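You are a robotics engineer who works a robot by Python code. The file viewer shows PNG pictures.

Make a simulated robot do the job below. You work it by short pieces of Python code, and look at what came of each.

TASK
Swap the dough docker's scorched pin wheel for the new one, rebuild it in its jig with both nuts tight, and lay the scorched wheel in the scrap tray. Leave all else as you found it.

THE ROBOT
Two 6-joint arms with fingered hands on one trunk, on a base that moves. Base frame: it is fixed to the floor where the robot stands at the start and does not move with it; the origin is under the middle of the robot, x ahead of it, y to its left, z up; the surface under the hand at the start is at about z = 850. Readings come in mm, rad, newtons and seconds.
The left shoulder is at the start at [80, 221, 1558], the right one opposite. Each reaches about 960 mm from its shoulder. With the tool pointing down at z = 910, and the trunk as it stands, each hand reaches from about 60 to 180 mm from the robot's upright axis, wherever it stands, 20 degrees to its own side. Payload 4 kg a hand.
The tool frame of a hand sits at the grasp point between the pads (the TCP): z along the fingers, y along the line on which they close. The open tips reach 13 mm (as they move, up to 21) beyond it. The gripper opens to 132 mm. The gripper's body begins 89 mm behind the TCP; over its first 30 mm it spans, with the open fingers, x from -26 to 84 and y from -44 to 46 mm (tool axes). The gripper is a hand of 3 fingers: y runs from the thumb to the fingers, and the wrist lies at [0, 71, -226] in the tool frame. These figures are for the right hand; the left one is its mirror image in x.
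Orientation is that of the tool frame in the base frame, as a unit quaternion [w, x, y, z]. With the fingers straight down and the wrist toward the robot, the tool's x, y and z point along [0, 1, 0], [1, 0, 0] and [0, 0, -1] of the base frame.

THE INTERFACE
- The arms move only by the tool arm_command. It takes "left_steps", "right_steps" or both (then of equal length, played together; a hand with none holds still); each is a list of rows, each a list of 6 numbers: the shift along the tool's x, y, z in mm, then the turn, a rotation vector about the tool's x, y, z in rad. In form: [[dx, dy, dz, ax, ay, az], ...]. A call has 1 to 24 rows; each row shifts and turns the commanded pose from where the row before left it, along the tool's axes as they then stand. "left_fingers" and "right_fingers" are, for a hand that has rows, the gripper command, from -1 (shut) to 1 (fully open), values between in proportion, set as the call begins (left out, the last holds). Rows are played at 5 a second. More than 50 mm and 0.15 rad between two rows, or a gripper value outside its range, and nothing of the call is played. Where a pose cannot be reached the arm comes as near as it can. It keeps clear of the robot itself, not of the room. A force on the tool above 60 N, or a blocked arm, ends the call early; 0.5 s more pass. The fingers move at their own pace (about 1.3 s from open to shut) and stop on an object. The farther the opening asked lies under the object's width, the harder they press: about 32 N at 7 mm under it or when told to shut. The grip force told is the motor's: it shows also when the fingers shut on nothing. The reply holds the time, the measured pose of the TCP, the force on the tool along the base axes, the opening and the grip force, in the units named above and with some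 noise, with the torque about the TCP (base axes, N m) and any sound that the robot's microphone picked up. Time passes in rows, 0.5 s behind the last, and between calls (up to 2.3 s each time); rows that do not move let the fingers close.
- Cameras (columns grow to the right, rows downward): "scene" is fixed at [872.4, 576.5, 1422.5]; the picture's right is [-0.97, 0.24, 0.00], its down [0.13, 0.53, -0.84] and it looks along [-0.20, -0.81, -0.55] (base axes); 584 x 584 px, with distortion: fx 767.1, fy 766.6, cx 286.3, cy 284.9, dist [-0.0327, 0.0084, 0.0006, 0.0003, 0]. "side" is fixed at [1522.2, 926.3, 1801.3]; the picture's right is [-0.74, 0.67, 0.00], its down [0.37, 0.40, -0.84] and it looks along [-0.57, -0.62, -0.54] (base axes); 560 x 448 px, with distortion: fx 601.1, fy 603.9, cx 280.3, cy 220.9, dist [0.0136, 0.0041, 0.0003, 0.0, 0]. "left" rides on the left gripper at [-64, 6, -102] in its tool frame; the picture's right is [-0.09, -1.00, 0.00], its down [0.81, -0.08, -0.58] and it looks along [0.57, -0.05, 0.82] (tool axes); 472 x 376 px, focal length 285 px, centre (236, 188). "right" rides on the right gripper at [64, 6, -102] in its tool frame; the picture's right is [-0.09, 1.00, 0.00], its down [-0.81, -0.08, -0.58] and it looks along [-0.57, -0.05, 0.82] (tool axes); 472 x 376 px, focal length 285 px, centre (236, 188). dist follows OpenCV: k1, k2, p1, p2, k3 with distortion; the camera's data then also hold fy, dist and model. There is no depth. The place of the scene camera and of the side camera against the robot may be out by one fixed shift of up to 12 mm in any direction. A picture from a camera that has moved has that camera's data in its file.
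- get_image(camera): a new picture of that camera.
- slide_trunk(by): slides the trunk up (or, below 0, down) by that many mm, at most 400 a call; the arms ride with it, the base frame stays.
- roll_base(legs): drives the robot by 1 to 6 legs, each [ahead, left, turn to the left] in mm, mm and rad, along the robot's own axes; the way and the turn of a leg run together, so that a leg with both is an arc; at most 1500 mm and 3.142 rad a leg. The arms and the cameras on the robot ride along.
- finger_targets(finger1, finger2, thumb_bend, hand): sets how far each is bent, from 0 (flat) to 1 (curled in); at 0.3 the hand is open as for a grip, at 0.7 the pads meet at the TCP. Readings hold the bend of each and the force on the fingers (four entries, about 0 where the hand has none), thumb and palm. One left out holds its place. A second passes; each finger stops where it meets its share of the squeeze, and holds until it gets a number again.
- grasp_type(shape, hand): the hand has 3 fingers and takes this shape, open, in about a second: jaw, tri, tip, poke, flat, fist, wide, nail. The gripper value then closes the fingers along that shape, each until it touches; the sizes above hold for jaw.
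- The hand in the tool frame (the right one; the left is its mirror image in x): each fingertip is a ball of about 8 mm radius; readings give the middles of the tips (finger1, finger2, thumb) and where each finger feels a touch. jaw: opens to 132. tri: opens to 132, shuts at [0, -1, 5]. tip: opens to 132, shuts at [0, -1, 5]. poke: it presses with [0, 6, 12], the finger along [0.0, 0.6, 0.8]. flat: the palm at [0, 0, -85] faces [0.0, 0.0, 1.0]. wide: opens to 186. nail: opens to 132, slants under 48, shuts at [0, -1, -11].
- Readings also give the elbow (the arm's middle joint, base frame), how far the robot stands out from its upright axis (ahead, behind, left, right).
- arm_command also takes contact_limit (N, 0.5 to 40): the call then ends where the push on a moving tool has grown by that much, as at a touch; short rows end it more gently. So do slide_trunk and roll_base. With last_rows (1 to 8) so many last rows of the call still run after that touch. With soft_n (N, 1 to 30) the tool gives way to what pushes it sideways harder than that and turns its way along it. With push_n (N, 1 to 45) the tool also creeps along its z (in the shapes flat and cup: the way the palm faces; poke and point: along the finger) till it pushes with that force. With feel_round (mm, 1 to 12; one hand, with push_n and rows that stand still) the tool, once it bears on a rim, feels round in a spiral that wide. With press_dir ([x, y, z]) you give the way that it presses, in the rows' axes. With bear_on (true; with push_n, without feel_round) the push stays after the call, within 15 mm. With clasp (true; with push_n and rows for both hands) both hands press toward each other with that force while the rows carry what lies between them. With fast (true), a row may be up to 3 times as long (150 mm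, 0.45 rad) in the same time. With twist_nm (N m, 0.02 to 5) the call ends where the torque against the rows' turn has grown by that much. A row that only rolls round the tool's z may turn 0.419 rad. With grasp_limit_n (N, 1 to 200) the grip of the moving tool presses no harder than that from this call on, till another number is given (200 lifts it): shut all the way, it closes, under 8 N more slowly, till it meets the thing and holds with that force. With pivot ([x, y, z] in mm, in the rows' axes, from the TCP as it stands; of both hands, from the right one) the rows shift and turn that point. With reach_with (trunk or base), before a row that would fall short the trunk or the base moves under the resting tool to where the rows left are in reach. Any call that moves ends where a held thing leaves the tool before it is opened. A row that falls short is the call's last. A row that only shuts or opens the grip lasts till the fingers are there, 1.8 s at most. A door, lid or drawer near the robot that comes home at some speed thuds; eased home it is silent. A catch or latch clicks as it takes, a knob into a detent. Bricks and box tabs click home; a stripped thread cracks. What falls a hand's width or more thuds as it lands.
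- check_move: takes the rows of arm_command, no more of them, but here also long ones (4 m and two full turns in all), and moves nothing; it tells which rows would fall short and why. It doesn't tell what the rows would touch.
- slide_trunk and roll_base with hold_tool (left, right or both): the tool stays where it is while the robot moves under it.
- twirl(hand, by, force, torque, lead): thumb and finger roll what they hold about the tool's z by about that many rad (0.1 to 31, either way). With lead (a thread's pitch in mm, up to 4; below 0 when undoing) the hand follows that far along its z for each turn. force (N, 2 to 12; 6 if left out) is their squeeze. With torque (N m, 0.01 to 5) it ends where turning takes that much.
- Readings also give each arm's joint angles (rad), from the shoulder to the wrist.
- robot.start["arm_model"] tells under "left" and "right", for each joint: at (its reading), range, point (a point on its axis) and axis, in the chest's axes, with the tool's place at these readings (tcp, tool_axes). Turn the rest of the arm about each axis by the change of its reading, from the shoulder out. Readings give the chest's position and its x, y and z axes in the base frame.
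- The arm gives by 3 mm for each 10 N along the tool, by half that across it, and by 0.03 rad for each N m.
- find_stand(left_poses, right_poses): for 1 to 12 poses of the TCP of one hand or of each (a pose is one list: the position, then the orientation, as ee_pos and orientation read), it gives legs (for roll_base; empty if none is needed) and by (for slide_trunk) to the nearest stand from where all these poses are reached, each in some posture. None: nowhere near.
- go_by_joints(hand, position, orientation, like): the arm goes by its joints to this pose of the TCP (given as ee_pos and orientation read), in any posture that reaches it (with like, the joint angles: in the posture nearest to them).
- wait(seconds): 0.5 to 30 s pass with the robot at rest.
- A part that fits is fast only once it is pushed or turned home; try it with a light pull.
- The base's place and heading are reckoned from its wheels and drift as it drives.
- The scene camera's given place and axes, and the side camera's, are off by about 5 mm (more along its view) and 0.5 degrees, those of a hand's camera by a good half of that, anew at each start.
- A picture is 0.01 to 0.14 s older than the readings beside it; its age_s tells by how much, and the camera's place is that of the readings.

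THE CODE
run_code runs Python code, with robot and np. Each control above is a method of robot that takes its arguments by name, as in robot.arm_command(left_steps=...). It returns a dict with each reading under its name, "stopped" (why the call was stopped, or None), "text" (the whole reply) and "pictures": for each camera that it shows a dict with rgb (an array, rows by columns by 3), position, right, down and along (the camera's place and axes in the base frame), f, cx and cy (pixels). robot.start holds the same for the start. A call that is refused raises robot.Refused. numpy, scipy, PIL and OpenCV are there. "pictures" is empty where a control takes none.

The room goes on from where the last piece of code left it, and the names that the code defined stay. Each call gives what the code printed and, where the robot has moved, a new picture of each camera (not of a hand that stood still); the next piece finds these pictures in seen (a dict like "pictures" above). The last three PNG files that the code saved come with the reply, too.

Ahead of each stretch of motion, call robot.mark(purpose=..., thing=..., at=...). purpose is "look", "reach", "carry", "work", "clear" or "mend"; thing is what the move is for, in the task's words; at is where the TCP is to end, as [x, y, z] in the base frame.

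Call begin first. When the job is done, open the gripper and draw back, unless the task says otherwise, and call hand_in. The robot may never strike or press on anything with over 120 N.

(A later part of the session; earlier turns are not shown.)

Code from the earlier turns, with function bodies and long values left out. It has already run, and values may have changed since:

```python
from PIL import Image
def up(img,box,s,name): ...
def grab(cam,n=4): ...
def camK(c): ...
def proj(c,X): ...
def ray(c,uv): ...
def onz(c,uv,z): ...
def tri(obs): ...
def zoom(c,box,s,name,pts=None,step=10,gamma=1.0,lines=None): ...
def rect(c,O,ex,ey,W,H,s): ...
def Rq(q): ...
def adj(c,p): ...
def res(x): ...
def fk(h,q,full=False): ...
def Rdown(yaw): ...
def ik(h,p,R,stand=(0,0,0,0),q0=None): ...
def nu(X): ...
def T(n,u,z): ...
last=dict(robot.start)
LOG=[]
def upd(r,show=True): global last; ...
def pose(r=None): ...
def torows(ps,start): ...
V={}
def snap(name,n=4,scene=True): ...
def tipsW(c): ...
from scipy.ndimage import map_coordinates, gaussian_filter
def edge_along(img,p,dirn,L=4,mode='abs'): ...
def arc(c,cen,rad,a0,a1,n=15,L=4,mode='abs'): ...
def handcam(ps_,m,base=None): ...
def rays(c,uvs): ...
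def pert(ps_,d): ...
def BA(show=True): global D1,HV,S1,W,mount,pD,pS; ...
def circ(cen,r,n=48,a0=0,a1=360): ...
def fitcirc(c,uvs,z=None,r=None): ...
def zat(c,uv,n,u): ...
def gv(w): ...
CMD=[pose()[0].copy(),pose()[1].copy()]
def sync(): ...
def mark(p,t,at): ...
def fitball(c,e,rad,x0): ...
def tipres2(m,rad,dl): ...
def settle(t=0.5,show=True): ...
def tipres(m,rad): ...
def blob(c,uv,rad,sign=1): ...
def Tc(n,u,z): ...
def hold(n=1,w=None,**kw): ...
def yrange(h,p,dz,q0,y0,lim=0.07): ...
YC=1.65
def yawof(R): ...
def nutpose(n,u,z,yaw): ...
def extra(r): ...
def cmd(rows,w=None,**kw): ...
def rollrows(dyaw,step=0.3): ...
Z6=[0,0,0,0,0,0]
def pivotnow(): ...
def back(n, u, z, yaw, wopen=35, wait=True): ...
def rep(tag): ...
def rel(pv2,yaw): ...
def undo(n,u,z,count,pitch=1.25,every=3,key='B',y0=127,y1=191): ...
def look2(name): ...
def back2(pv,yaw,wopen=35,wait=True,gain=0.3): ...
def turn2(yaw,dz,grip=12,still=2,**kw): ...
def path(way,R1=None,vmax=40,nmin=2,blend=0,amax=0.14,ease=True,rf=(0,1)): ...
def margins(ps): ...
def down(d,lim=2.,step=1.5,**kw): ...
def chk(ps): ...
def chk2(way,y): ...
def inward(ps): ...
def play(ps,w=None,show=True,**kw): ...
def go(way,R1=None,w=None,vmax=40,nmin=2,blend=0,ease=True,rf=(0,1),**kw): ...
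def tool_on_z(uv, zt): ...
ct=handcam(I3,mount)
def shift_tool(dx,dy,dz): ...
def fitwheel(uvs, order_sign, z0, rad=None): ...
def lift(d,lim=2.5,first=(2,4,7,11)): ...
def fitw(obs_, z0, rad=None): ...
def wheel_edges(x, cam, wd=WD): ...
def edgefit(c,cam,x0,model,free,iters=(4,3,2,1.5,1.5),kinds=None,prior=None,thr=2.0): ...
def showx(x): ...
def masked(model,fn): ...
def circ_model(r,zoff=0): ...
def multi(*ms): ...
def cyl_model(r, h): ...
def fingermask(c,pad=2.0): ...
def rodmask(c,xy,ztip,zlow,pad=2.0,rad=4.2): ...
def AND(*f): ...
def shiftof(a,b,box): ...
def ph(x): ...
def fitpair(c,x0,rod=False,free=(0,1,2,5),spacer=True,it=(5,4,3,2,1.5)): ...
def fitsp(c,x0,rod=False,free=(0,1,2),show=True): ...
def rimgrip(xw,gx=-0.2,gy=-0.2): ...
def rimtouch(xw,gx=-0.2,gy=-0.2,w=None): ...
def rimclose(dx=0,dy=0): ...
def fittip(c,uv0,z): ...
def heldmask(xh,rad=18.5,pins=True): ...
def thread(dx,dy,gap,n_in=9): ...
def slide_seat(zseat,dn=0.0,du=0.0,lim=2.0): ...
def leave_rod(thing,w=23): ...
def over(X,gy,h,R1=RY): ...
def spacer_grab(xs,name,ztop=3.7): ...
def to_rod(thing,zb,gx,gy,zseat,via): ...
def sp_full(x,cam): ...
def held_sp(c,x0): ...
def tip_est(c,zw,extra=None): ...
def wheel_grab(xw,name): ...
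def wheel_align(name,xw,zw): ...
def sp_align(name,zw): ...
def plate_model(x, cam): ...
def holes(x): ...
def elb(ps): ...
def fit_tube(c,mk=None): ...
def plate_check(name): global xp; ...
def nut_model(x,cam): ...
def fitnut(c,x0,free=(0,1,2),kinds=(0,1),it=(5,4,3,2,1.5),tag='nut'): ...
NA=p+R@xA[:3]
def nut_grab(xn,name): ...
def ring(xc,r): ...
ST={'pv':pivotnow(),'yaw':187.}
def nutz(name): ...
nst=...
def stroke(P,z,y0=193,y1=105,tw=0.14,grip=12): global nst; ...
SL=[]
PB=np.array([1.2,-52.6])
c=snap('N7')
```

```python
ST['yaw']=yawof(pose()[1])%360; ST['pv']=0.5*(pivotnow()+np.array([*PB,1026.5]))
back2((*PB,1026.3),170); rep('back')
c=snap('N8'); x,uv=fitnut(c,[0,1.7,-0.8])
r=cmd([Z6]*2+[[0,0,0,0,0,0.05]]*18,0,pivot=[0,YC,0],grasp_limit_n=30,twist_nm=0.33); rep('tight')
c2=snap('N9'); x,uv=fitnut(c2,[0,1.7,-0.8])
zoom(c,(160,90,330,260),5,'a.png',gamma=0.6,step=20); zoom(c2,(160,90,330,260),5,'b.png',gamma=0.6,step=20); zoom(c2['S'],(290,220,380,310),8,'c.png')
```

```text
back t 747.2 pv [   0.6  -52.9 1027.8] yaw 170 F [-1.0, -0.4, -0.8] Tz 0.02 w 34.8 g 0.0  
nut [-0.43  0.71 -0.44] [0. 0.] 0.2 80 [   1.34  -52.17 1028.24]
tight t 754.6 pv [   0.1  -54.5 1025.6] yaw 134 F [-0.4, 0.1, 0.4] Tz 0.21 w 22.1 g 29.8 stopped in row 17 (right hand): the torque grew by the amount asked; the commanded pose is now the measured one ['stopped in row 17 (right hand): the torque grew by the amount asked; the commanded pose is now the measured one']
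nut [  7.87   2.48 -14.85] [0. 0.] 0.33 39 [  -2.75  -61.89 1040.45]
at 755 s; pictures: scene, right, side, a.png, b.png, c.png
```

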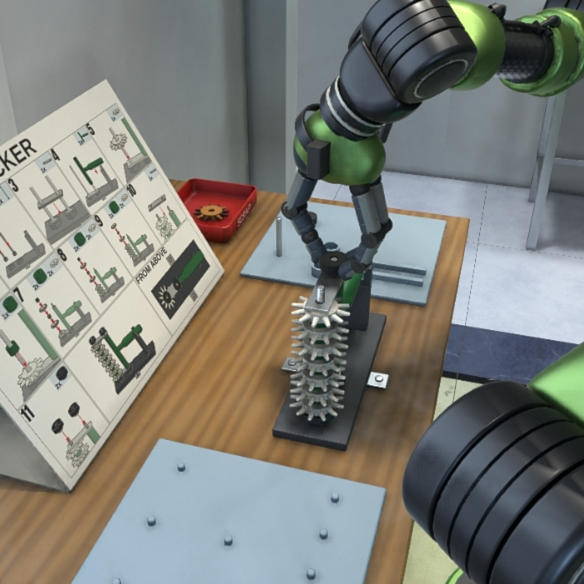

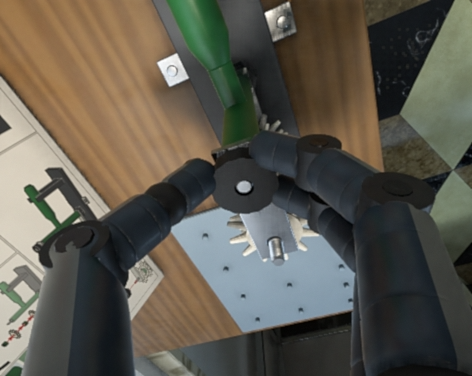

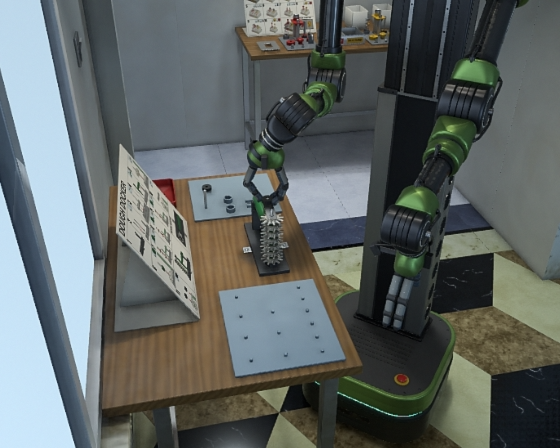

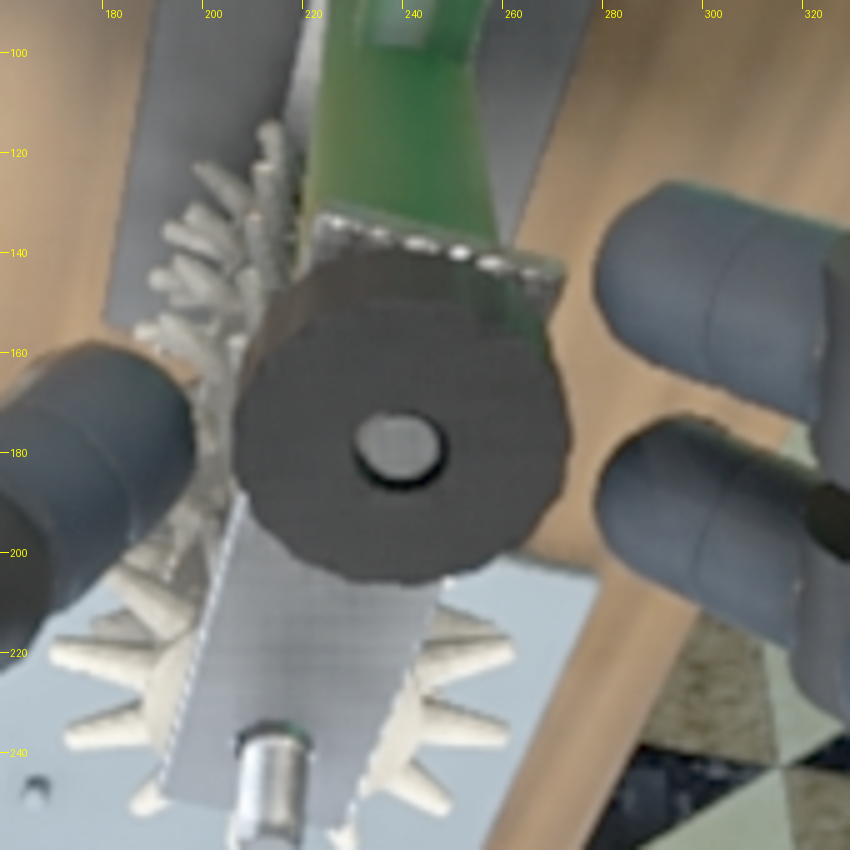

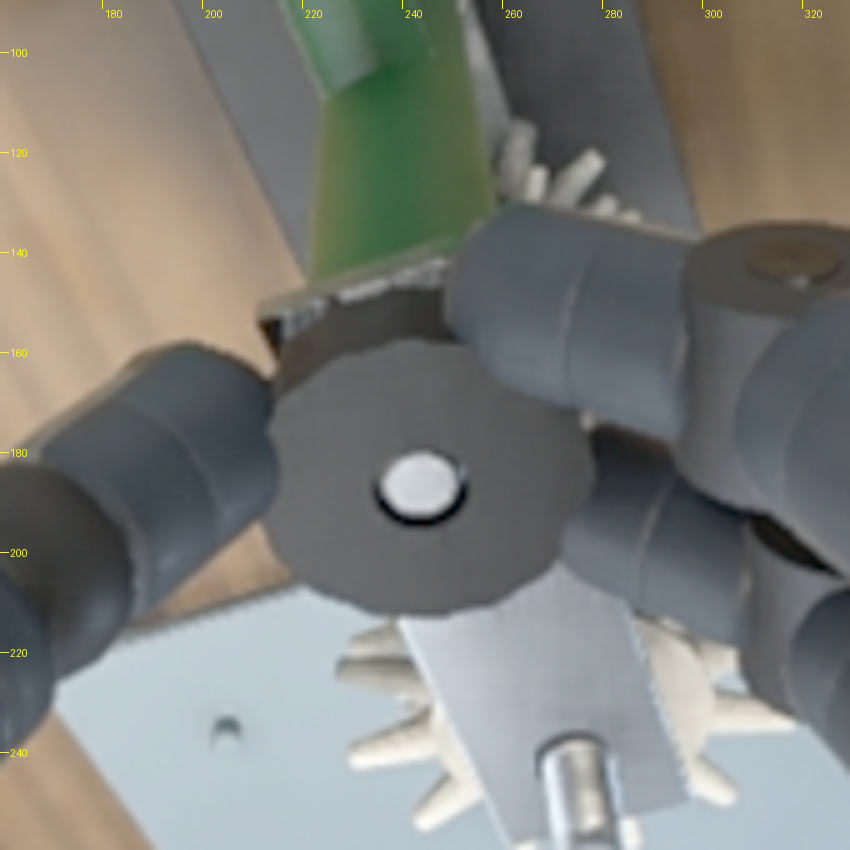

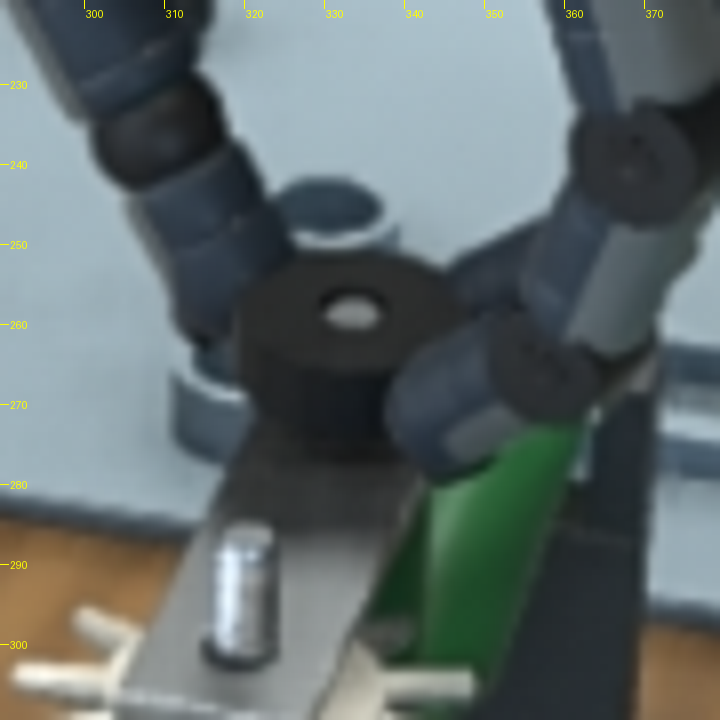

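```python
ims=[]
for k in ['G1','G2','N8','N9']:
    cc=V[k]; print(k,nu(cc['pose'][0]),yawof(cc['pose'][1]))
    ims.append(zoom(cc,(195,135,290,225),5,'t.png',gamma=0.6,step=20))
W_=Image.new('RGB',(950,900))
for i,im in enumerate(ims): W_.paste(im,((i%2)*475,(i//2)*450))
W_.save('a.png')
import os; os.remove('t.png')
for k in ['G1','G2','G3','G4']:
    print(k,'S' in V[k])
print(len(LOG)); print(type(LOG[-1]))
```

```text
G1 [   0.69  -54.8  1027.2 ] 150.00151285733492
G2 [   2.33  -51.43 1026.9 ] 165.61880466659701
N8 [   2.16  -52.33 1027.8 ] 170.0223166331141
N9 [   1.68  -54.92 1025.6 ] 134.4116474002985
G1 True
G2 True
G3 True
G4 True
311
<class 'dict'>
at 755 s; pictures: a.png
```

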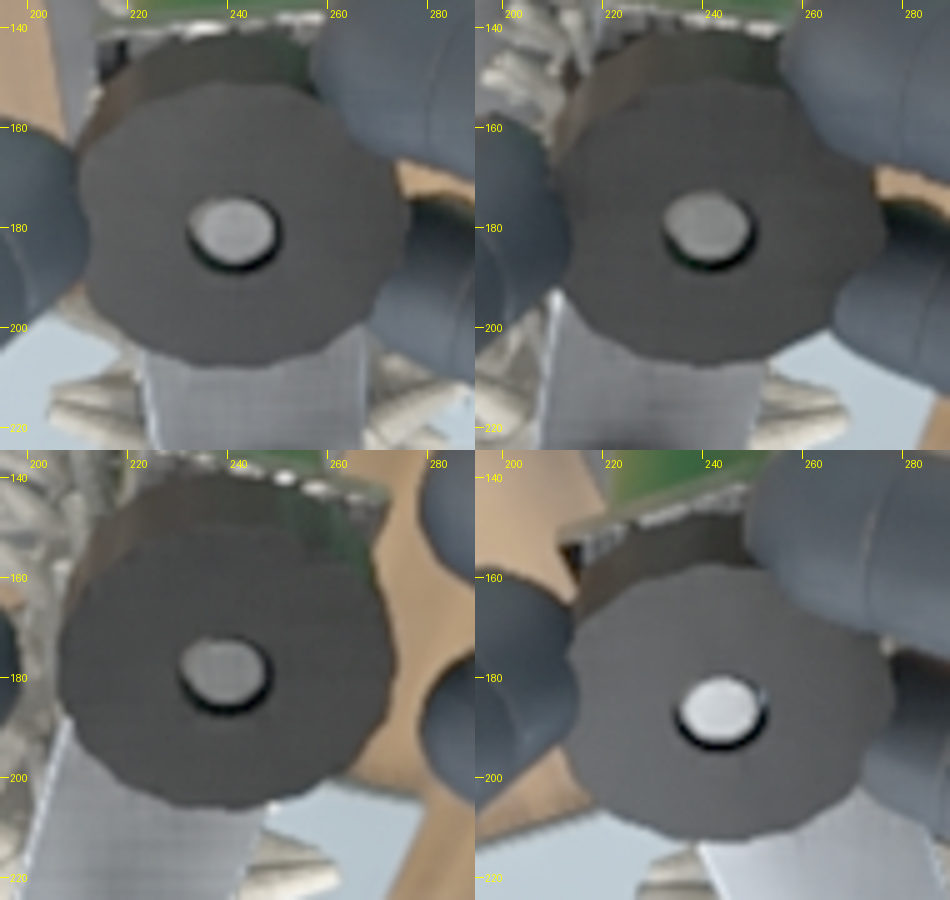

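```python
def flutes(c,x0):
    x,med,n,uv=edgefit(c,ct,np.r_[x0,0,0,0],masked(nut_model,fingermask(c)),[0,1],iters=(3,2,1.5),kinds=[0],thr=1.0)
    img=gaussian_filter(c['rgb'].astype(float),(0.5,0.5,0)); a=np.radians(np.arange(0,360,1.5)); rr=np.arange(13.6,16.0,0.04); out=[];gs=[]
    for t in a:
        P_=x[:3]+np.c_[rr*np.cos(t),rr*np.sin(t),0*rr]; q=proj(ct,P_)
        v=np.stack([map_coordinates(img[...,k],[q[:,1],q[:,0]],order=1) for k in range(3)],-1)
        g=np.linalg.norm(v[10:]-v[:-10],axis=1); w=np.clip(g-0.6*g.max(),0,None); out.append((w*rr[5:-5]).sum()/max(w.sum(),1e-9)); gs.append(g.max())
    out=np.array(out); gs=np.array(gs); from scipy.ndimage import gaussian_filter1d
    d=out-gaussian_filter1d(out,8,mode='wrap'); w=np.clip(gs/15,0,1)*(np.abs(d)<0.35)*((np.abs(np.degrees(a)-180)<60)|(np.degrees(a)<30)|(np.degrees(a)>290))
    res={m:(w*d*np.exp(1j*m*a)).sum()/w.sum()*2 for m in range(8,26)}
    m=max(res,key=lambda k:abs(res[k])); 
    return x[:3],m,{k:(round(abs(res[k]),3),round(np.degrees(np.angle(res[k]))/k,1)) for k in (12,14,16,18,20,24)}
for k,x0 in [('G1',[-0.3,1.6,-0.6]),('G2',[-0.3,1.6,-0.6]),('N8',[-0.4,0.7,-0.4]),('N9',[-3.4,2.3,-0.8])]:
    print(k,round(yawof(V[k]['pose'][1]),1),flutes(V[k],x0))
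```

```text
G1 150.0 (array([-1.21,  1.34, -0.6 ]), 16, {12: (np.float64(0.029), np.float64(4.0)), 14: (np.float64(0.092), np.float64(-3.1)), 16: (np.float64(0.161), np.float64(-4.9)), 18: (np.float64(0.078), np.float64(-4.1)), 20: (np.float64(0.028), np.float64(-0.5)), 24: (np.float64(0.028), np.float64(2.1))})
G2 165.6 (array([-0.93,  1.42, -0.6 ]), 16, {12: (np.float64(0.036), np.float64(-5.7)), 14: (np.float64(0.064), np.float64(7.1)), 16: (np.float64(0.18), np.float64(6.5)), 18: (np.float64(0.122), np.float64(6.0)), 20: (np.float64(0.017), np.float64(-6.0)), 24: (np.float64(0.03), np.float64(4.9))})
N8 170.0 (array([-0.33,  0.72, -0.4 ]), 16, {12: (np.float64(0.038), np.float64(-13.1)), 14: (np.float64(0.053), np.float64(-3.3)), 16: (np.float64(0.144), np.float64(-0.6)), 18: (np.float64(0.118), np.float64(-0.2)), 20: (np.float64(0.035), np.float64(-5.1)), 24: (np.float64(0.038), np.float64(3.5))})
N9 134.4 (array([-4.14,  1.99, -0.8 ]), 16, {12: (np.float64(0.046), np.float64(10.1)), 14: (np.float64(0.112), np.float64(-0.1)), 16: (np.float64(0.154), np.float64(-1.7)), 18: (np.float64(0.077), np.float64(-2.5)), 20: (np.float64(0.022), np.float64(-1.2)), 24: (np.float64(0.017), np.float64(6.0))})
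at 755 s; pictures: none, as the robot has not moved
```

```python
print(LOG[-1].keys())
for i,r in enumerate(LOG):
    if 'right_torque' not in r: continue
    p,R=pose(r); q=nu(p)
    if abs(q[0])<6 and 1020<q[2]<1030 and r['time_s']<260:
        print(i,r['time_s'],q.round(1),'yaw %.1f'%(yawof(R)%360),r['right_torque'],r['right_width'],r['right_finger_force'],(r['stopped'] or '')[:70])
```

```text
dict_keys(['stopped', 'text', 'time_s', 'left_ee_pos', 'left_orientation', 'left_ft_force', 'left_torque', 'left_width', 'left_finger_force', 'left_shape', 'left_bend', 'left_finger forces', 'left_fingertips', 'left_joint angles', 'left_elbow', 'right_ee_pos', 'right_orientation', 'right_ft_force', 'right_torque', 'right_width', 'right_finger_force', 'right_shape', 'right_bend', 'right_finger forces', 'right_fingertips', 'right_touch', 'right_joint angles', 'right_elbow', "right joints allow a turn about the tool's z of", 'trunk travel left (down, up)', 'robot x, y, heading', 'stands out', 'chest position', 'chest axes', 'stopped in row 17 (right hand)'])
6 14.5 [   0.7  -54.7 1027.6] yaw 150.0 [0.0, 0.0, -0.03] 45.6 0.1 
7 16.4 [   0.7  -54.8 1027.2] yaw 150.0 [0.02, 0.05, -0.03] 22.7 13.6 
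8 17.4 [   1.4  -51.5 1027.5] yaw 152.7 [-0.01, 0.05, -0.03] 23.2 22.6 
9 18.3 [   1.5  -51.9 1027.2] yaw 155.7 [0.03, 0.08, -0.07] 23.2 29.9 
10 19.0 [   1.1  -51.9 1027.2] yaw 159.5 [0.04, 0.08, -0.21] 23.0 29.9 
11 19.9 [   2.3  -51.4 1026.9] yaw 165.6 [0.01, 0.04, -0.21] 22.7 29.8 
12 21.7 [   2.  -51. 1026.] yaw 179.8 [0.02, 0.07, -0.26] 22.5 29.8 
13 92.6 [   3.4  -52.2 1029.2] yaw 170.5 [0.02, 0.0, 0.0] 30.2 0.2 
14 93.9 [   2.6  -52.4 1029.7] yaw 126.6 [0.02, -0.02, -0.02] 33.6 0.1 
15 96.1 [   1.2  -50.9 1028.8] yaw 190.9 [0.01, 0.0, -0.03] 21.7 12.1 
18 103.9 [   2.9  -53.  1029. ] yaw 127.0 [0.03, 0.0, -0.01] 34.3 0.1 
19 106.6 [   2.1  -52.2 1029.3] yaw 190.9 [0.0, 0.04, -0.01] 23.1 11.6 
20 109.3 [   2.9  -53.9 1029.1] yaw 127.0 [0.01, 0.01, 0.0] 34.7 0.1 
21 111.5 [   2.9  -51.4 1029.9] yaw 190.9 [0.02, 0.05, -0.03] 21.8 11.4 
22 112.4 [   2.8  -52.3 1029. ] yaw 190.7 [0.03, 0.01, -0.05] 22.1 12.2 
23 115.0 [   3.   -53.4 1028.9] yaw 126.8 [-0.03, -0.01, -0.03] 34.3 0.0 
24 117.5 [   2.1  -52.  1029.1] yaw 191.0 [0.01, 0.01, 0.02] 21.2 11.9 
26 122.1 [   1.6  -51.5 1029.2] yaw 190.7 [-0.04, 0.04, -0.02] 22.1 12.2 
27 125.1 [   1.8  -53.2 1029.4] yaw 127.0 [-0.01, 0.0, -0.02] 36.6 0.0 
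28 128.3 [   3.   -52.6 1029.4] yaw 190.7 [-0.02, 0.0, 0.01] 22.9 11.7 
29 130.9 [   3.1  -54.2 1029.5] yaw 126.7 [-0.02, -0.04, 0.01] 34.7 0.1 
30 133.0 [   2.9  -53.4 1029.7] yaw 190.7 [0.01, -0.01, -0.01] 22.2 11.7 
32 137.6 [   2.9  -52.7 1029.4] yaw 190.7 [0.0, 0.0, -0.04] 22.7 11.7 
35 145.4 [   2.5  -55.  1029.1] yaw 127.0 [-0.02, -0.01, -0.01] 34.8 0.0 
36 147.5 [   3.   -50.9 1029.3] yaw 190.7 [0.01, 0.04, -0.05] 22.0 12.1 
42 162.9 [   4.5  -51.9 1029.7] yaw 150.2 [-0.03, 0.04, 0.0] 42.8 0.0 
64 214.8 [   1.2    1.6 1026.2] yaw 112.5 [-0.04, 0.01, 0.01] 35.0 0.0 
65 217.6 [   2.     1.6 1025.8] yaw 142.0 [0.06, 0.05, -0.1] 20.9 30.1 
66 218.8 [   2.2    2.2 1025.3] yaw 167.2 [0.02, 0.05, 0.0] 21.4 21.0 
67 220.1 [   2.2    2.4 1025.4] yaw 192.0 [0.01, 0.01, 0.02] 21.8 20.6 
68 222.8 [   3.3    0.6 1029.4] yaw 110.1 [-0.01, 0.0, 0.01] 35.1 0.0 
69 225.1 [   2.4    3.2 1028.1] yaw 193.1 [-0.02, 0.0, -0.01] 22.6 12.5 
70 228.0 [   1.     0.2 1029.6] yaw 110.1 [0.01, 0.01, -0.04] 34.9 0.0 
71 230.3 [   1.7    2.9 1028.8] yaw 192.9 [-0.04, 0.0, 0.0] 22.3 12.2 
73 235.3 [   1.2    3.  1029.9] yaw 192.9 [0.03, 0.02, -0.04] 24.0 12.8 
75 240.6 [   0.9    4.1 1029.2] yaw 192.9 [0.02, 0.01, -0.03] 23.3 12.3 
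76 243.2 [   1.7    0.1 1029.5] yaw 110.3 [0.0, 0.0, -0.02] 35.8 0.1 
78 248.6 [   2.7    0.5 1029.7] yaw 110.4 [0.01, -0.02, 0.02] 33.4 0.1 
79 251.1 [   1.7    3.8 1029. ] yaw 193.0 [-0.01, 0.05, -0.01] 21.4 12.0 
80 253.9 [   1.3    1.3 1029.9] yaw 110.1 [0.01, -0.01, 0.01] 34.3 0.1 
81 256.2 [   2.2    1.8 1029.7] yaw 193.1 [0.0, -0.01, -0.05] 22.2 11.9 
82 259.1 [   1.     0.6 1028.9] yaw 110.1 [0.0, 0.0, -0.02] 34.9 0.0
at 755 s; pictures: none, as the robot has not moved
```

```python
for k in ['H3b','G1','G2','G3','G4']:
    print(k,nu(V[k]['pose'][0]),round(yawof(V[k]['pose'][1]),1))
print(flutes(V['G3'],[-0.5,1.6,-0.8]))
for i in [9,10,11,12,13,65,66]:
    print(i,LOG[i]['right_finger forces'],LOG[i].get('right_touch'),LOG[i].get('right_mean force'),LOG[i]['right_ft_force'], LOG[i]['text'].split('chest axes')[1].split('\n')[1:])
print(last['right_finger forces'],last.get('right_touch'))
ims=[]
for k in ['G1','G2','G3','N9']:
    cc=V[k]
    ims.append(zoom(cc,(175,115,310,245),3.5,'t.png',gamma=0.6,step=20))
W_=Image.new('RGB',(950,910))
for i,im in enumerate(ims): W_.paste(im,((i%2)*475,(i//2)*455))
W_.save('a.png'); os.remove('t.png')
```

```text
H3b [   2.3   -51.79 1057.5 ] 150.1
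G1 [   0.69  -54.8  1027.2 ] 150.0
G2 [   2.33  -51.43 1026.9 ] 165.6
G3 [   3.44  -52.17 1029.2 ] 170.5
G4 [   3.45  -49.97 1031.7 ] 190.8
(array([ 1.73,  1.63, -0.8 ]), 16, {12: (np.float64(0.062), np.float64(-0.6)), 14: (np.float64(0.042), np.float64(-9.6)), 16: (np.float64(0.121), np.float64(10.2)), 18: (np.float64(0.062), np.float64(8.4)), 20: (np.float64(0.02), np.float64(-6.4)), 24: (np.float64(0.023), np.float64(-6.9))})
9 [10.1, 15.2, 0.0, 0.1, 24.5, 0.1] [[8.2, 12.3, 3.9], [-10.3, 13.5, 5.0], [-1.2, -13.0, 3.8]] [-0.3, -0.11, 0.17] [-1.7, -0.3, 0.4] []
10 [10.5, 16.9, 0.0, 0.0, 27.4, 0.0] [[7.8, 12.0, 3.7], [-10.2, 14.6, 4.8], [-2.5, -12.8, 3.3]] None [-0.3, -1.7, 0.5] []
11 [13.5, 17.5, 0.0, 0.1, 27.1, 0.0] [[9.1, 11.6, 4.7], [-10.3, 14.2, 4.7], [1.4, -12.4, 3.2]] None [-0.5, 0.5, 0.1] []
12 [14.6, 17.7, 0.0, 0.1, 26.8, 0.1] [[8.9, 13.5, 5.7], [-8.6, 13.9, 5.1], [0.1, -13.0, 2.8]] None [-2.0, -1.2, -2.1] []
13 [0.0, 0.0, 0.0, 0.1, 0.0, 0.0] None [-0.09, 0.14, -0.3] [0.8, 0.0, -0.5] ['fingers rolled: -3.491', 'strokes: 7']
65 [13.8, 19.6, 0.1, 0.0, 28.4, 0.0] [[7.9, 14.6, 5.2], [-7.4, 14.0, 4.9], [-0.7, -12.7, 3.1]] None [-0.1, -0.2, -0.2] []
66 [12.1, 14.9, 0.0, 0.1, 21.3, 0.1] [[7.6, 13.9, 5.4], [-8.0, 14.8, 5.0], [-0.9, -11.7, 3.3]] None [-1.4, -0.6, -0.1] []
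[17.0, 18.3, 0.1, 0.1, 27.6, 0.0] [[6.7, 10.7, 3.4], [-9.3, 15.6, 4.3], [0.5, -12.3, 3.2]]
at 755 s; pictures: a.png
```

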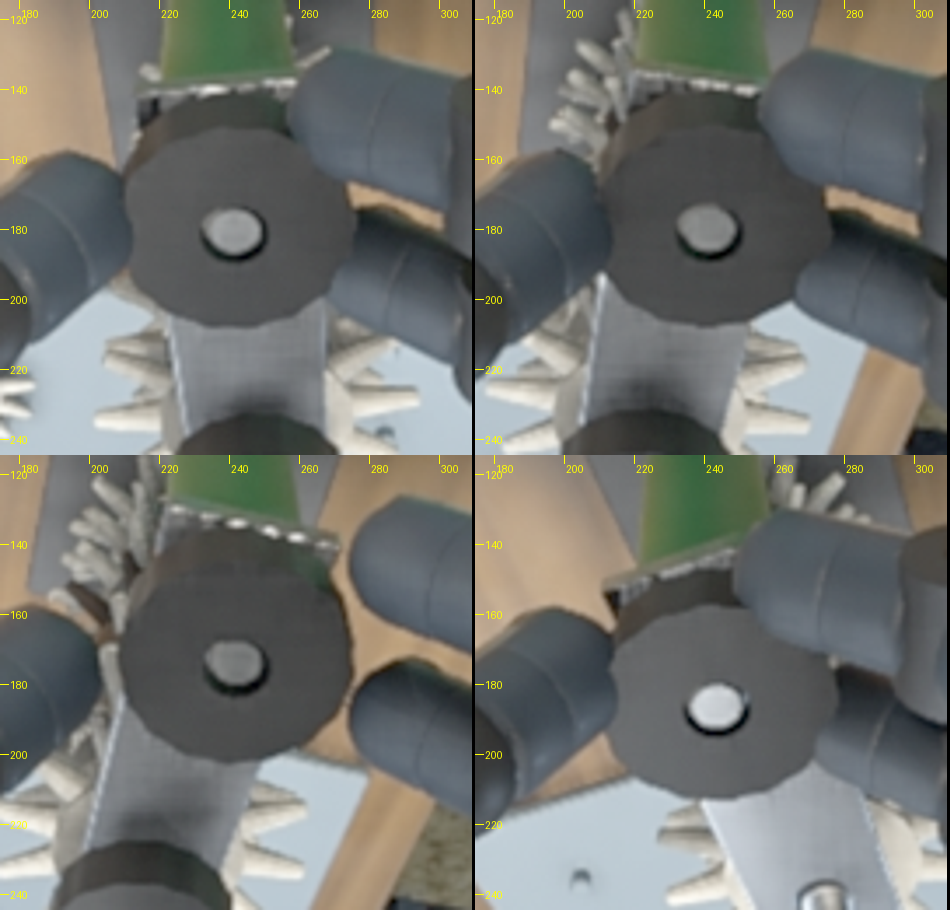

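```python
r=cmd([[0,0,0,0,0,0.04]]*7,0,pivot=[-2.5,2.0,0],grasp_limit_n=200,twist_nm=0.25); rep('tight2'); print(last['right_torque'],last['right_finger forces'])
c=snap('N10'); 
print(round(yawof(c['pose'][1]),1),flutes(c,[-4.1,2.0,-0.8]))
zoom(c,(160,90,330,260),5,'b.png',gamma=0.6,step=20); zoom(c['S'],(290,220,380,310),8,'c.png')
```

```text
tight2 t 756.7 pv [  -1.1  -54.5 1026.1] yaw 119 F [-1.3, -1.1, -0.2] Tz 0.25 w 19.9 g 31.8  
[0.03, 0.02, 0.25] [5.4, 21.0, 0.0, 0.1, 25.5, 0.0]
118.6 (array([-4.18, -0.16, -0.8 ]), 10, {12: (np.float64(0.053), np.float64(-2.7)), 14: (np.float64(0.056), np.float64(-8.9)), 16: (np.float64(0.058), np.float64(-10.1)), 18: (np.float64(0.073), np.float64(9.0)), 20: (np.float64(0.041), np.float64(6.4)), 24: (np.float64(0.031), np.float64(5.7))})
at 757 s; pictures: scene, right, side, b.png, c.png
```

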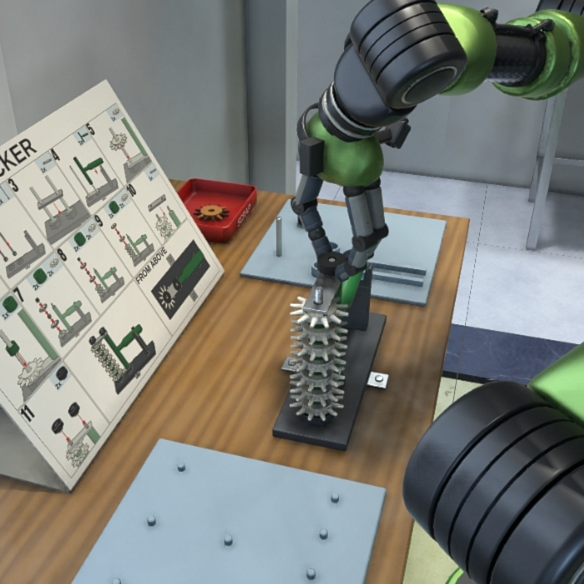

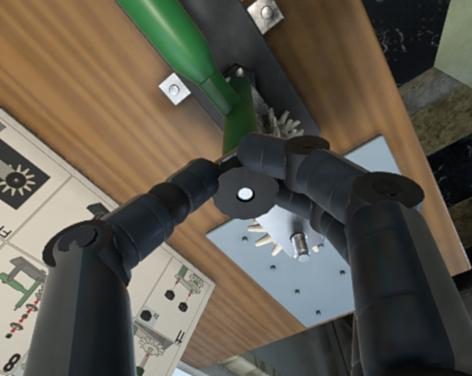

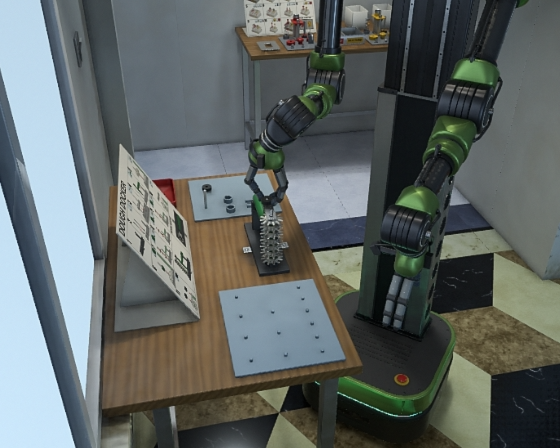

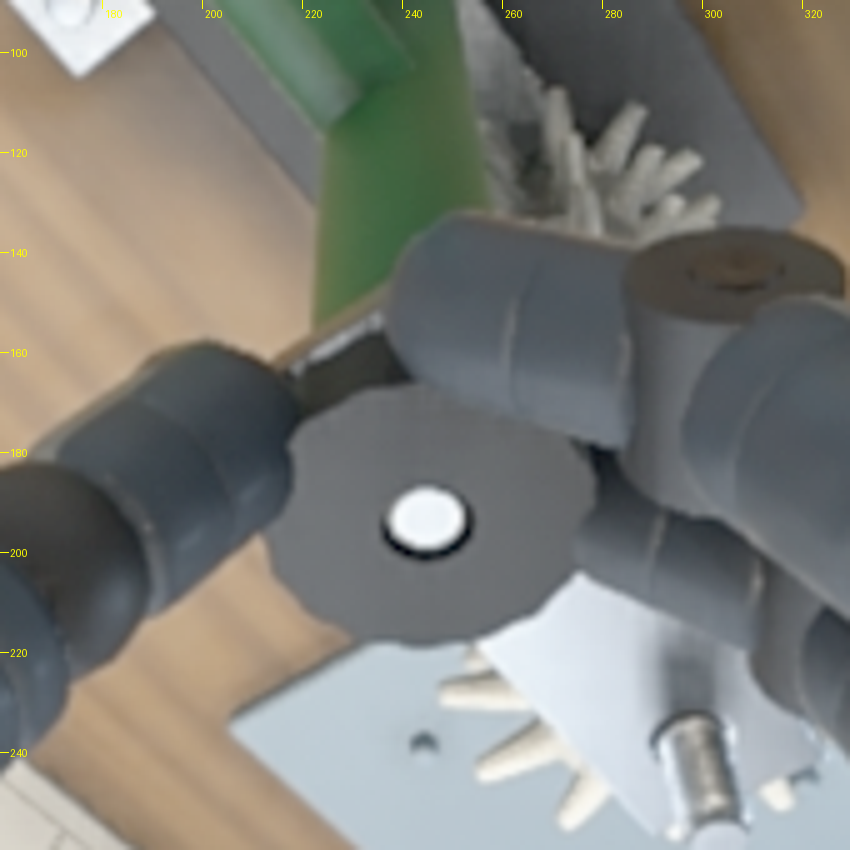

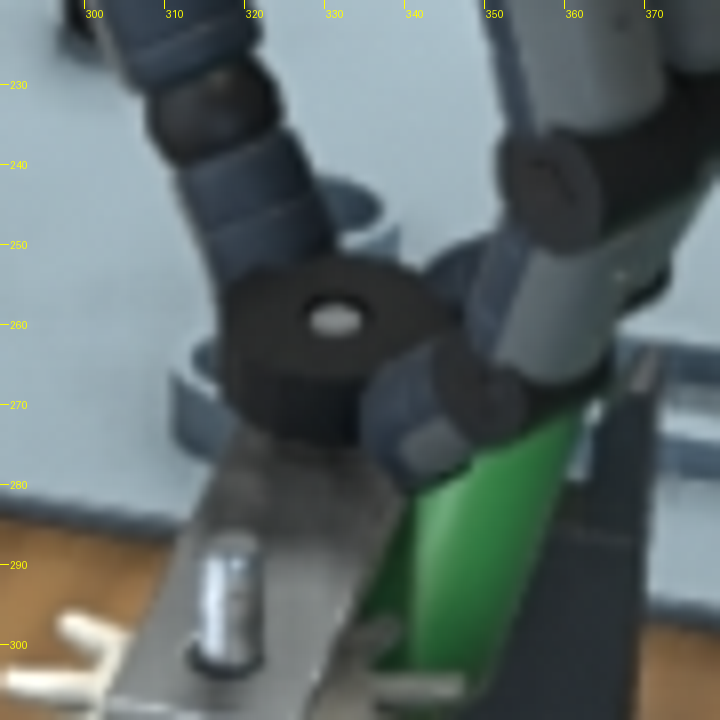

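```python
import linecache
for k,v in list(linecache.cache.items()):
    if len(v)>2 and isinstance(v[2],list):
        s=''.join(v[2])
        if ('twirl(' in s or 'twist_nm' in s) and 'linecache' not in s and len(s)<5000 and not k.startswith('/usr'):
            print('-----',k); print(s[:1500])
print(round(yawof(c['pose'][1]),1),flutes(c,[-7,2.5,-0.8]))
```

```text
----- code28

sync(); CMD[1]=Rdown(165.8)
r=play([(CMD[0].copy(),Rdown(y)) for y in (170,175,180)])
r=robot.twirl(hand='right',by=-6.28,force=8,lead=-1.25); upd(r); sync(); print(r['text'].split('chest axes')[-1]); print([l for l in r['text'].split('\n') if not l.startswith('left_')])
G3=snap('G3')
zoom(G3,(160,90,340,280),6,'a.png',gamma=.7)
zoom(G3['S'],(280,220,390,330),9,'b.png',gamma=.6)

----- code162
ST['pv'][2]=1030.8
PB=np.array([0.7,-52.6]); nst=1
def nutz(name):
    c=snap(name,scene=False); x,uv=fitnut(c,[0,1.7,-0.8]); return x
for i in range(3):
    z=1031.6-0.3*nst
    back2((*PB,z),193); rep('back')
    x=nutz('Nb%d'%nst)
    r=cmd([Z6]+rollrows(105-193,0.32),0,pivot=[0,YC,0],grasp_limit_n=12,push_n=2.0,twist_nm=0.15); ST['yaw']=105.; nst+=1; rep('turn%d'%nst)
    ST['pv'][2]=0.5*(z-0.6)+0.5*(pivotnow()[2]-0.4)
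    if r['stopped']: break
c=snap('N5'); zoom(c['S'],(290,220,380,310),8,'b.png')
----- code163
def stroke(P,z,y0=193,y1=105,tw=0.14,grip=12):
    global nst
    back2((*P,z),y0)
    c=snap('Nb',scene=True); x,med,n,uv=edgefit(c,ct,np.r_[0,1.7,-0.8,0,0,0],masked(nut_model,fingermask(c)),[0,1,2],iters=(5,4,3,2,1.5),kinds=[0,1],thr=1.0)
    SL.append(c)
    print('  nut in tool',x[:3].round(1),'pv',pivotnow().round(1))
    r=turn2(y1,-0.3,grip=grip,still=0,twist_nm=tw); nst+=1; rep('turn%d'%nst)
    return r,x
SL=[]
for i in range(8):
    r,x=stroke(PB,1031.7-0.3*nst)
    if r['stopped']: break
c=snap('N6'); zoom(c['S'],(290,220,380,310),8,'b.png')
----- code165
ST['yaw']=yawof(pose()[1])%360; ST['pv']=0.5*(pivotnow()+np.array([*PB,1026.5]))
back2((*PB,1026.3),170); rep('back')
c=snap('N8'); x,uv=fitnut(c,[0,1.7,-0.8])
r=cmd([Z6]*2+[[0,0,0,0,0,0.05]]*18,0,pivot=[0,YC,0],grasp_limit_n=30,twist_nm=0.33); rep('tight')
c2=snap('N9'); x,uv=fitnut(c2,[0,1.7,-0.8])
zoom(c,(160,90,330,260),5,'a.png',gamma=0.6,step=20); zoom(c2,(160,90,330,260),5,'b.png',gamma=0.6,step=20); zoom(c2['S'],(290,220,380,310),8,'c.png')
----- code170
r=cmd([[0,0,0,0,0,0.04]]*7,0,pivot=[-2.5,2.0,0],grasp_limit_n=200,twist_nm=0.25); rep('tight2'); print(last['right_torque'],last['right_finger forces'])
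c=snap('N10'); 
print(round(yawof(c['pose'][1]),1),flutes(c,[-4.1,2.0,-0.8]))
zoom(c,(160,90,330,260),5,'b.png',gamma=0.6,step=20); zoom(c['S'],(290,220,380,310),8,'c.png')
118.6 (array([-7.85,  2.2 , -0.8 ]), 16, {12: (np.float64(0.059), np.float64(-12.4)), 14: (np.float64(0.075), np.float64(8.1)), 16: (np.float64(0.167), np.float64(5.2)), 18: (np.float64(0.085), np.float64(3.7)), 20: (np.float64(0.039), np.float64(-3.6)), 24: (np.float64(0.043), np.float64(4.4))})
at 757 s; pictures: none, as the robot has not moved
```

```python
for i in range(2):
    r=robot.wait(seconds=0.5); upd(r,False); print(r['time_s'],r['right_torque'],r.get('right_mean force'),r['right_finger forces'],r['right_width'])
c=snap('N11'); print(round(yawof(c['pose'][1]),1),flutes(c,[-7.8,2.2,-0.8]))
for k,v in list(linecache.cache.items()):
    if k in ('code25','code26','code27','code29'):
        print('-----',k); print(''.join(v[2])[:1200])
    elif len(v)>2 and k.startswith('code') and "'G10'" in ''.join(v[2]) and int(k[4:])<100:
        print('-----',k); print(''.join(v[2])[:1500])
```

```text
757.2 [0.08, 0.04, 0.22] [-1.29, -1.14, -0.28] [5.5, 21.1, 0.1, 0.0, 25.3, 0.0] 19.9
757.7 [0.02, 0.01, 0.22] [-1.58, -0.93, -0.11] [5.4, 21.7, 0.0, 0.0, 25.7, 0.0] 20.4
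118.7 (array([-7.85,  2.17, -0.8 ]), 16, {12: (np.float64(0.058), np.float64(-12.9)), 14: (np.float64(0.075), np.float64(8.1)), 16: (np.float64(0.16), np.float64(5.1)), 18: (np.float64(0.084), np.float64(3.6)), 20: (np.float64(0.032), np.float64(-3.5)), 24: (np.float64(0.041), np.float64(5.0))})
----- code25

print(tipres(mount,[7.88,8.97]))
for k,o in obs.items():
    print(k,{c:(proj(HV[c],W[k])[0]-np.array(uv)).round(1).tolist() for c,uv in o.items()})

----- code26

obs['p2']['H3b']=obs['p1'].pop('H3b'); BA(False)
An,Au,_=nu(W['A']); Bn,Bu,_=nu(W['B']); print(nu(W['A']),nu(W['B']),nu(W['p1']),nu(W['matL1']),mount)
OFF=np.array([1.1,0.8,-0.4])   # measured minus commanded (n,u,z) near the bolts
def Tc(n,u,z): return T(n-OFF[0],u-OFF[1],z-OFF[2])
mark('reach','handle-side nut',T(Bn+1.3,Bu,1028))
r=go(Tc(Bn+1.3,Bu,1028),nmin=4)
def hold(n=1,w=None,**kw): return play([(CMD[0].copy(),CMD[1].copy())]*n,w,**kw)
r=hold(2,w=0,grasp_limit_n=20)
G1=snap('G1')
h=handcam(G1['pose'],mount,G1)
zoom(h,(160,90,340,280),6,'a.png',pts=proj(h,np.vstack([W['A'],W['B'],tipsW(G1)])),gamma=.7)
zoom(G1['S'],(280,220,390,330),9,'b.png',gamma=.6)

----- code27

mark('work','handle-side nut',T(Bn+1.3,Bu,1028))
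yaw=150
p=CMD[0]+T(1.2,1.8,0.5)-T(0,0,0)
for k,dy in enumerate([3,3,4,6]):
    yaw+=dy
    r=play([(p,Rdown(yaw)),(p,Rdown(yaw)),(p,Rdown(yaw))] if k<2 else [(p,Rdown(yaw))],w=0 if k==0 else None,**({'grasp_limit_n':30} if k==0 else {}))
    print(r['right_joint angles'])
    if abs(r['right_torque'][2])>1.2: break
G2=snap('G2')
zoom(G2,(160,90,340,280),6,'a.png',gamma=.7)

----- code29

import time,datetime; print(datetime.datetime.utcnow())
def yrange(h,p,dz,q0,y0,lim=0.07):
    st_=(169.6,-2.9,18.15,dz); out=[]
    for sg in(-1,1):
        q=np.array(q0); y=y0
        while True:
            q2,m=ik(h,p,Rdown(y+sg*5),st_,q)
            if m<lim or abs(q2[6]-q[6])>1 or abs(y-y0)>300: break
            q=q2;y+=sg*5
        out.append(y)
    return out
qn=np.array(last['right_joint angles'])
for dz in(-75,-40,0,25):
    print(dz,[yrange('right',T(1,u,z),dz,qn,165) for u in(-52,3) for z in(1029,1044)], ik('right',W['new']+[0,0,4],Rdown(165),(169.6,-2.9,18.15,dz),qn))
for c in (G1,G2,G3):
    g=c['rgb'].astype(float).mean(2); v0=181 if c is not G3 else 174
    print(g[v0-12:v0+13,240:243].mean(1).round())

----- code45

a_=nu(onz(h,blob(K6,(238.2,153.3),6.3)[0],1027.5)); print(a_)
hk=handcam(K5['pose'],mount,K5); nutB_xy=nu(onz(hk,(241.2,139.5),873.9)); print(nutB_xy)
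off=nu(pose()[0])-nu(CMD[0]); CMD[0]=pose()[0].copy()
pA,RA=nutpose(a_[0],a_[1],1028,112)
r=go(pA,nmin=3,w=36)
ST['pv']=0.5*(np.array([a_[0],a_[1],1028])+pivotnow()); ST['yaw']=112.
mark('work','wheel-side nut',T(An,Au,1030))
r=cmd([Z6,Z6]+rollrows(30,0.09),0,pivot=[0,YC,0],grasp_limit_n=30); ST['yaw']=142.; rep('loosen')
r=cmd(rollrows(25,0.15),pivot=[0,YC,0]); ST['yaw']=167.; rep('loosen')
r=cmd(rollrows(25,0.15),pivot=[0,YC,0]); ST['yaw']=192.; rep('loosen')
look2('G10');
at 758 s; pictures: scene, side
```

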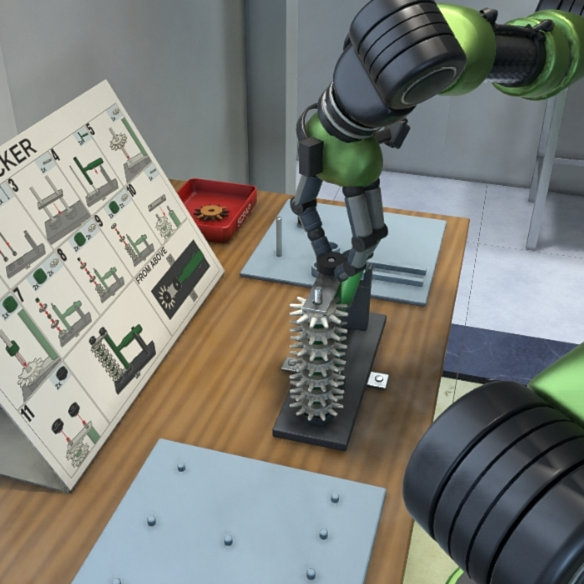

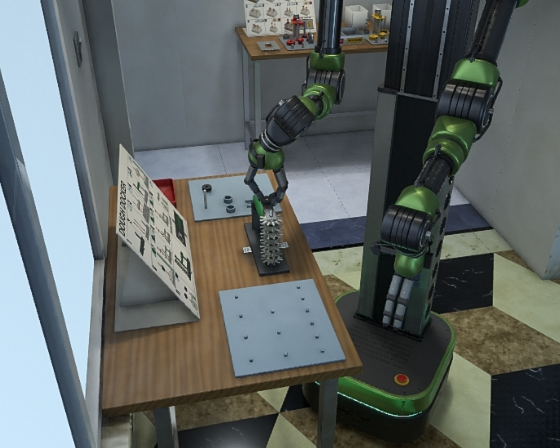

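```python
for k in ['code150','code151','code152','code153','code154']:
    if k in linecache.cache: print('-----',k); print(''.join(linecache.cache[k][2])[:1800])
print(NA, nu(NA))
```

```text
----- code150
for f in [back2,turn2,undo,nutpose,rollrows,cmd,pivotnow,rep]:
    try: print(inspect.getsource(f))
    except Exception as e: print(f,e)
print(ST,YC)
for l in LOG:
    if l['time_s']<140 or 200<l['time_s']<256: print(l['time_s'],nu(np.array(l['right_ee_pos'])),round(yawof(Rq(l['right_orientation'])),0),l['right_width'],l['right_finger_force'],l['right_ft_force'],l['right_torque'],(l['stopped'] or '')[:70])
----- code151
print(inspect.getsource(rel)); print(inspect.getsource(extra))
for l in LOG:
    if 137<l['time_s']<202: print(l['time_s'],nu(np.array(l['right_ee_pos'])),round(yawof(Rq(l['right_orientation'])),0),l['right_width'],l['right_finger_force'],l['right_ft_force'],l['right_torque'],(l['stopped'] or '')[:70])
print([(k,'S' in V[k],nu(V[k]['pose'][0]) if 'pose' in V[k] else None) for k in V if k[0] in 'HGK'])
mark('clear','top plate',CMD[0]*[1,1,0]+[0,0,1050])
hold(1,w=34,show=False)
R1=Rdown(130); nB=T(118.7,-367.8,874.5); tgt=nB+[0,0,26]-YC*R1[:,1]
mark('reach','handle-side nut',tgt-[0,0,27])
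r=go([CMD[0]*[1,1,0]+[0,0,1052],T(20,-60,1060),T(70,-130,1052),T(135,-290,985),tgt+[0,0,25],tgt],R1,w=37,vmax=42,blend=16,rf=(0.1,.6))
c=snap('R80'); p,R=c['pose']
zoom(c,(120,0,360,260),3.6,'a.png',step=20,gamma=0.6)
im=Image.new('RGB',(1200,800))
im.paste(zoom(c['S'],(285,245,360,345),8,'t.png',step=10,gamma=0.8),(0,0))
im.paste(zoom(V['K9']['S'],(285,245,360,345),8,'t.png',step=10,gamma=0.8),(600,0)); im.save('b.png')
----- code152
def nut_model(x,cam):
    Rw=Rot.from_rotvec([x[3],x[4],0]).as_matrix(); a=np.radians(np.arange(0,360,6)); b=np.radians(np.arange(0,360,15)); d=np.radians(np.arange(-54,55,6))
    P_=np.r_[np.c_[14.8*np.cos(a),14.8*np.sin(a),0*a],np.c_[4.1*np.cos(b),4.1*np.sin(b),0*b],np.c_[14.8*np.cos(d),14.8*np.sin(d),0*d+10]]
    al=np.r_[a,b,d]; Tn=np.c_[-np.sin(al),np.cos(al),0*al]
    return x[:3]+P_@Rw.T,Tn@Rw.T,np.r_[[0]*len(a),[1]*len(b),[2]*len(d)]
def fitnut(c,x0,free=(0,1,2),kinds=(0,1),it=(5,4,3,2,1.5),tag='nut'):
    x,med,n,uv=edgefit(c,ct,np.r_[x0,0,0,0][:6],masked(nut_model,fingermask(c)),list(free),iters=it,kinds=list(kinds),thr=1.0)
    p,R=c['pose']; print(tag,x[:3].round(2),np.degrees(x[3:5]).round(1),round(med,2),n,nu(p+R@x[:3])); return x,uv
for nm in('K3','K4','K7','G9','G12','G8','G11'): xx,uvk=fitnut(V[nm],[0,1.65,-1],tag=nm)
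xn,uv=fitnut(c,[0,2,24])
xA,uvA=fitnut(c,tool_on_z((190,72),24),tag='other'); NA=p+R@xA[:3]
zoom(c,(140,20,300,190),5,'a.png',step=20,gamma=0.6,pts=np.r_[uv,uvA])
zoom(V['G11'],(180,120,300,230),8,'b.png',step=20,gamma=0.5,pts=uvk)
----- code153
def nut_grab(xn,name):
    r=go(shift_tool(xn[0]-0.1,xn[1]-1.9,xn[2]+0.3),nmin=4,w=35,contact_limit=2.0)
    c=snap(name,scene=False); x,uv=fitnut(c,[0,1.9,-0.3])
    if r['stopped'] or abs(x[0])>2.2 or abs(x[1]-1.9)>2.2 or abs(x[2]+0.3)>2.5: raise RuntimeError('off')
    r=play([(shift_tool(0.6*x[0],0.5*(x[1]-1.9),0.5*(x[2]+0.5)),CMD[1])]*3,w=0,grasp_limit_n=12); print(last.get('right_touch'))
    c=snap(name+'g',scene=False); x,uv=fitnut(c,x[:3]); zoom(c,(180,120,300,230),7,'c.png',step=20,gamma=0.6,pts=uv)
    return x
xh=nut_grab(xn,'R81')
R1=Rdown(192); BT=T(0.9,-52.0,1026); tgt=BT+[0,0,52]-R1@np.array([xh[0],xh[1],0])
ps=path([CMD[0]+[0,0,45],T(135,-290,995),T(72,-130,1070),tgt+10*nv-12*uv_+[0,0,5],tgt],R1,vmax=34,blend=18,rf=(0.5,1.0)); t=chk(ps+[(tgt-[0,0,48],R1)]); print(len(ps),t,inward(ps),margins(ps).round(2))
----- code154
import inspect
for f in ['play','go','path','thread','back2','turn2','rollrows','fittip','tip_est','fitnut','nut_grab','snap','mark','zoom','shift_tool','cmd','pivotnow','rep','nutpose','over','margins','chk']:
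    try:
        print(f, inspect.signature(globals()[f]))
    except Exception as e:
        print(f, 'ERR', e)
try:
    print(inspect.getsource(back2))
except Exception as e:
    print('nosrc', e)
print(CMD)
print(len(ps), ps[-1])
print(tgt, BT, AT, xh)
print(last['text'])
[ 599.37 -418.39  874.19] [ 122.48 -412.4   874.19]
at 758 s; pictures: none, as the robot has not moved
```

```python
sync(); CMD[1]=Rdown(yawof(CMD[1]))
mark('clear','handle-side nut',CMD[0]*[1,1,0]+[0,0,1052])
hold(2,w=37,show=False); rep('open')
c0=snap('N12')
R1=Rdown(130); tgt=NA+[0,0,26]-1.9*R1[:,1]
mark('reach','wheel-side nut',tgt-[0,0,26])
r=go([CMD[0]*[1,1,0]+[0,0,1052],T(20,-60,1062),T(70,-130,1052),T(132,-290,990),tgt+[0,0,30],tgt],R1,w=37,vmax=42,blend=16,rf=(0.1,.6))
c=snap('N13'); xn,uv=fitnut(c,[0,1.9,26])
zoom(c,(120,40,360,260),3.6,'a.png',step=20,gamma=0.6,pts=uv)
im=Image.new('RGB',(1200,800))
im.paste(zoom(c['S'],(285,235,360,335),8,'t.png',step=10,gamma=0.8),(0,0))
im.paste(zoom(V['H3']['S'] if 'S' in V['H3'] else V['G1']['S'],(285,235,360,335),8,'t.png',step=10,gamma=0.8),(600,0)); im.save('b.png'); os.remove('t.png')
```

```text
["right joints allow a turn about the tool's z of: [0.349, -1.222]"]
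open t 759.0 pv [   0.4  -54.  1025.9] yaw 118 F [-0.54, -0.74, -0.51] Tz 0.0 w 37.3 g 0.1  
t 762.6 nu [ 119.65 -412.43  900.5 ] yaw 129.5 tilt [-0.3  0.2] F [0.0, -0.6, 0.5] T [-0.04, 0.01, 0.0] w 37.3 g 0.0 stop: None
   meas-cmd [-4.62  0.62  0.31] tips [[12.4, 25.7, 5.2], [-11.7, 27.5, 6.1], [0.5, -28.0, 4.5]] ff [0.1, 0.0, 0.0, 0.0, 0.1, 0.0] chest z 1582.8
    ["right joints allow a turn about the tool's z of: [2.269, 0.0]"]
nut [-0.56 -2.39 25.44] [0. 0.] 0.16 81 [ 121.97 -412.65  875.05]
at 763 s; pictures: scene, right, side, a.png, b.png
```

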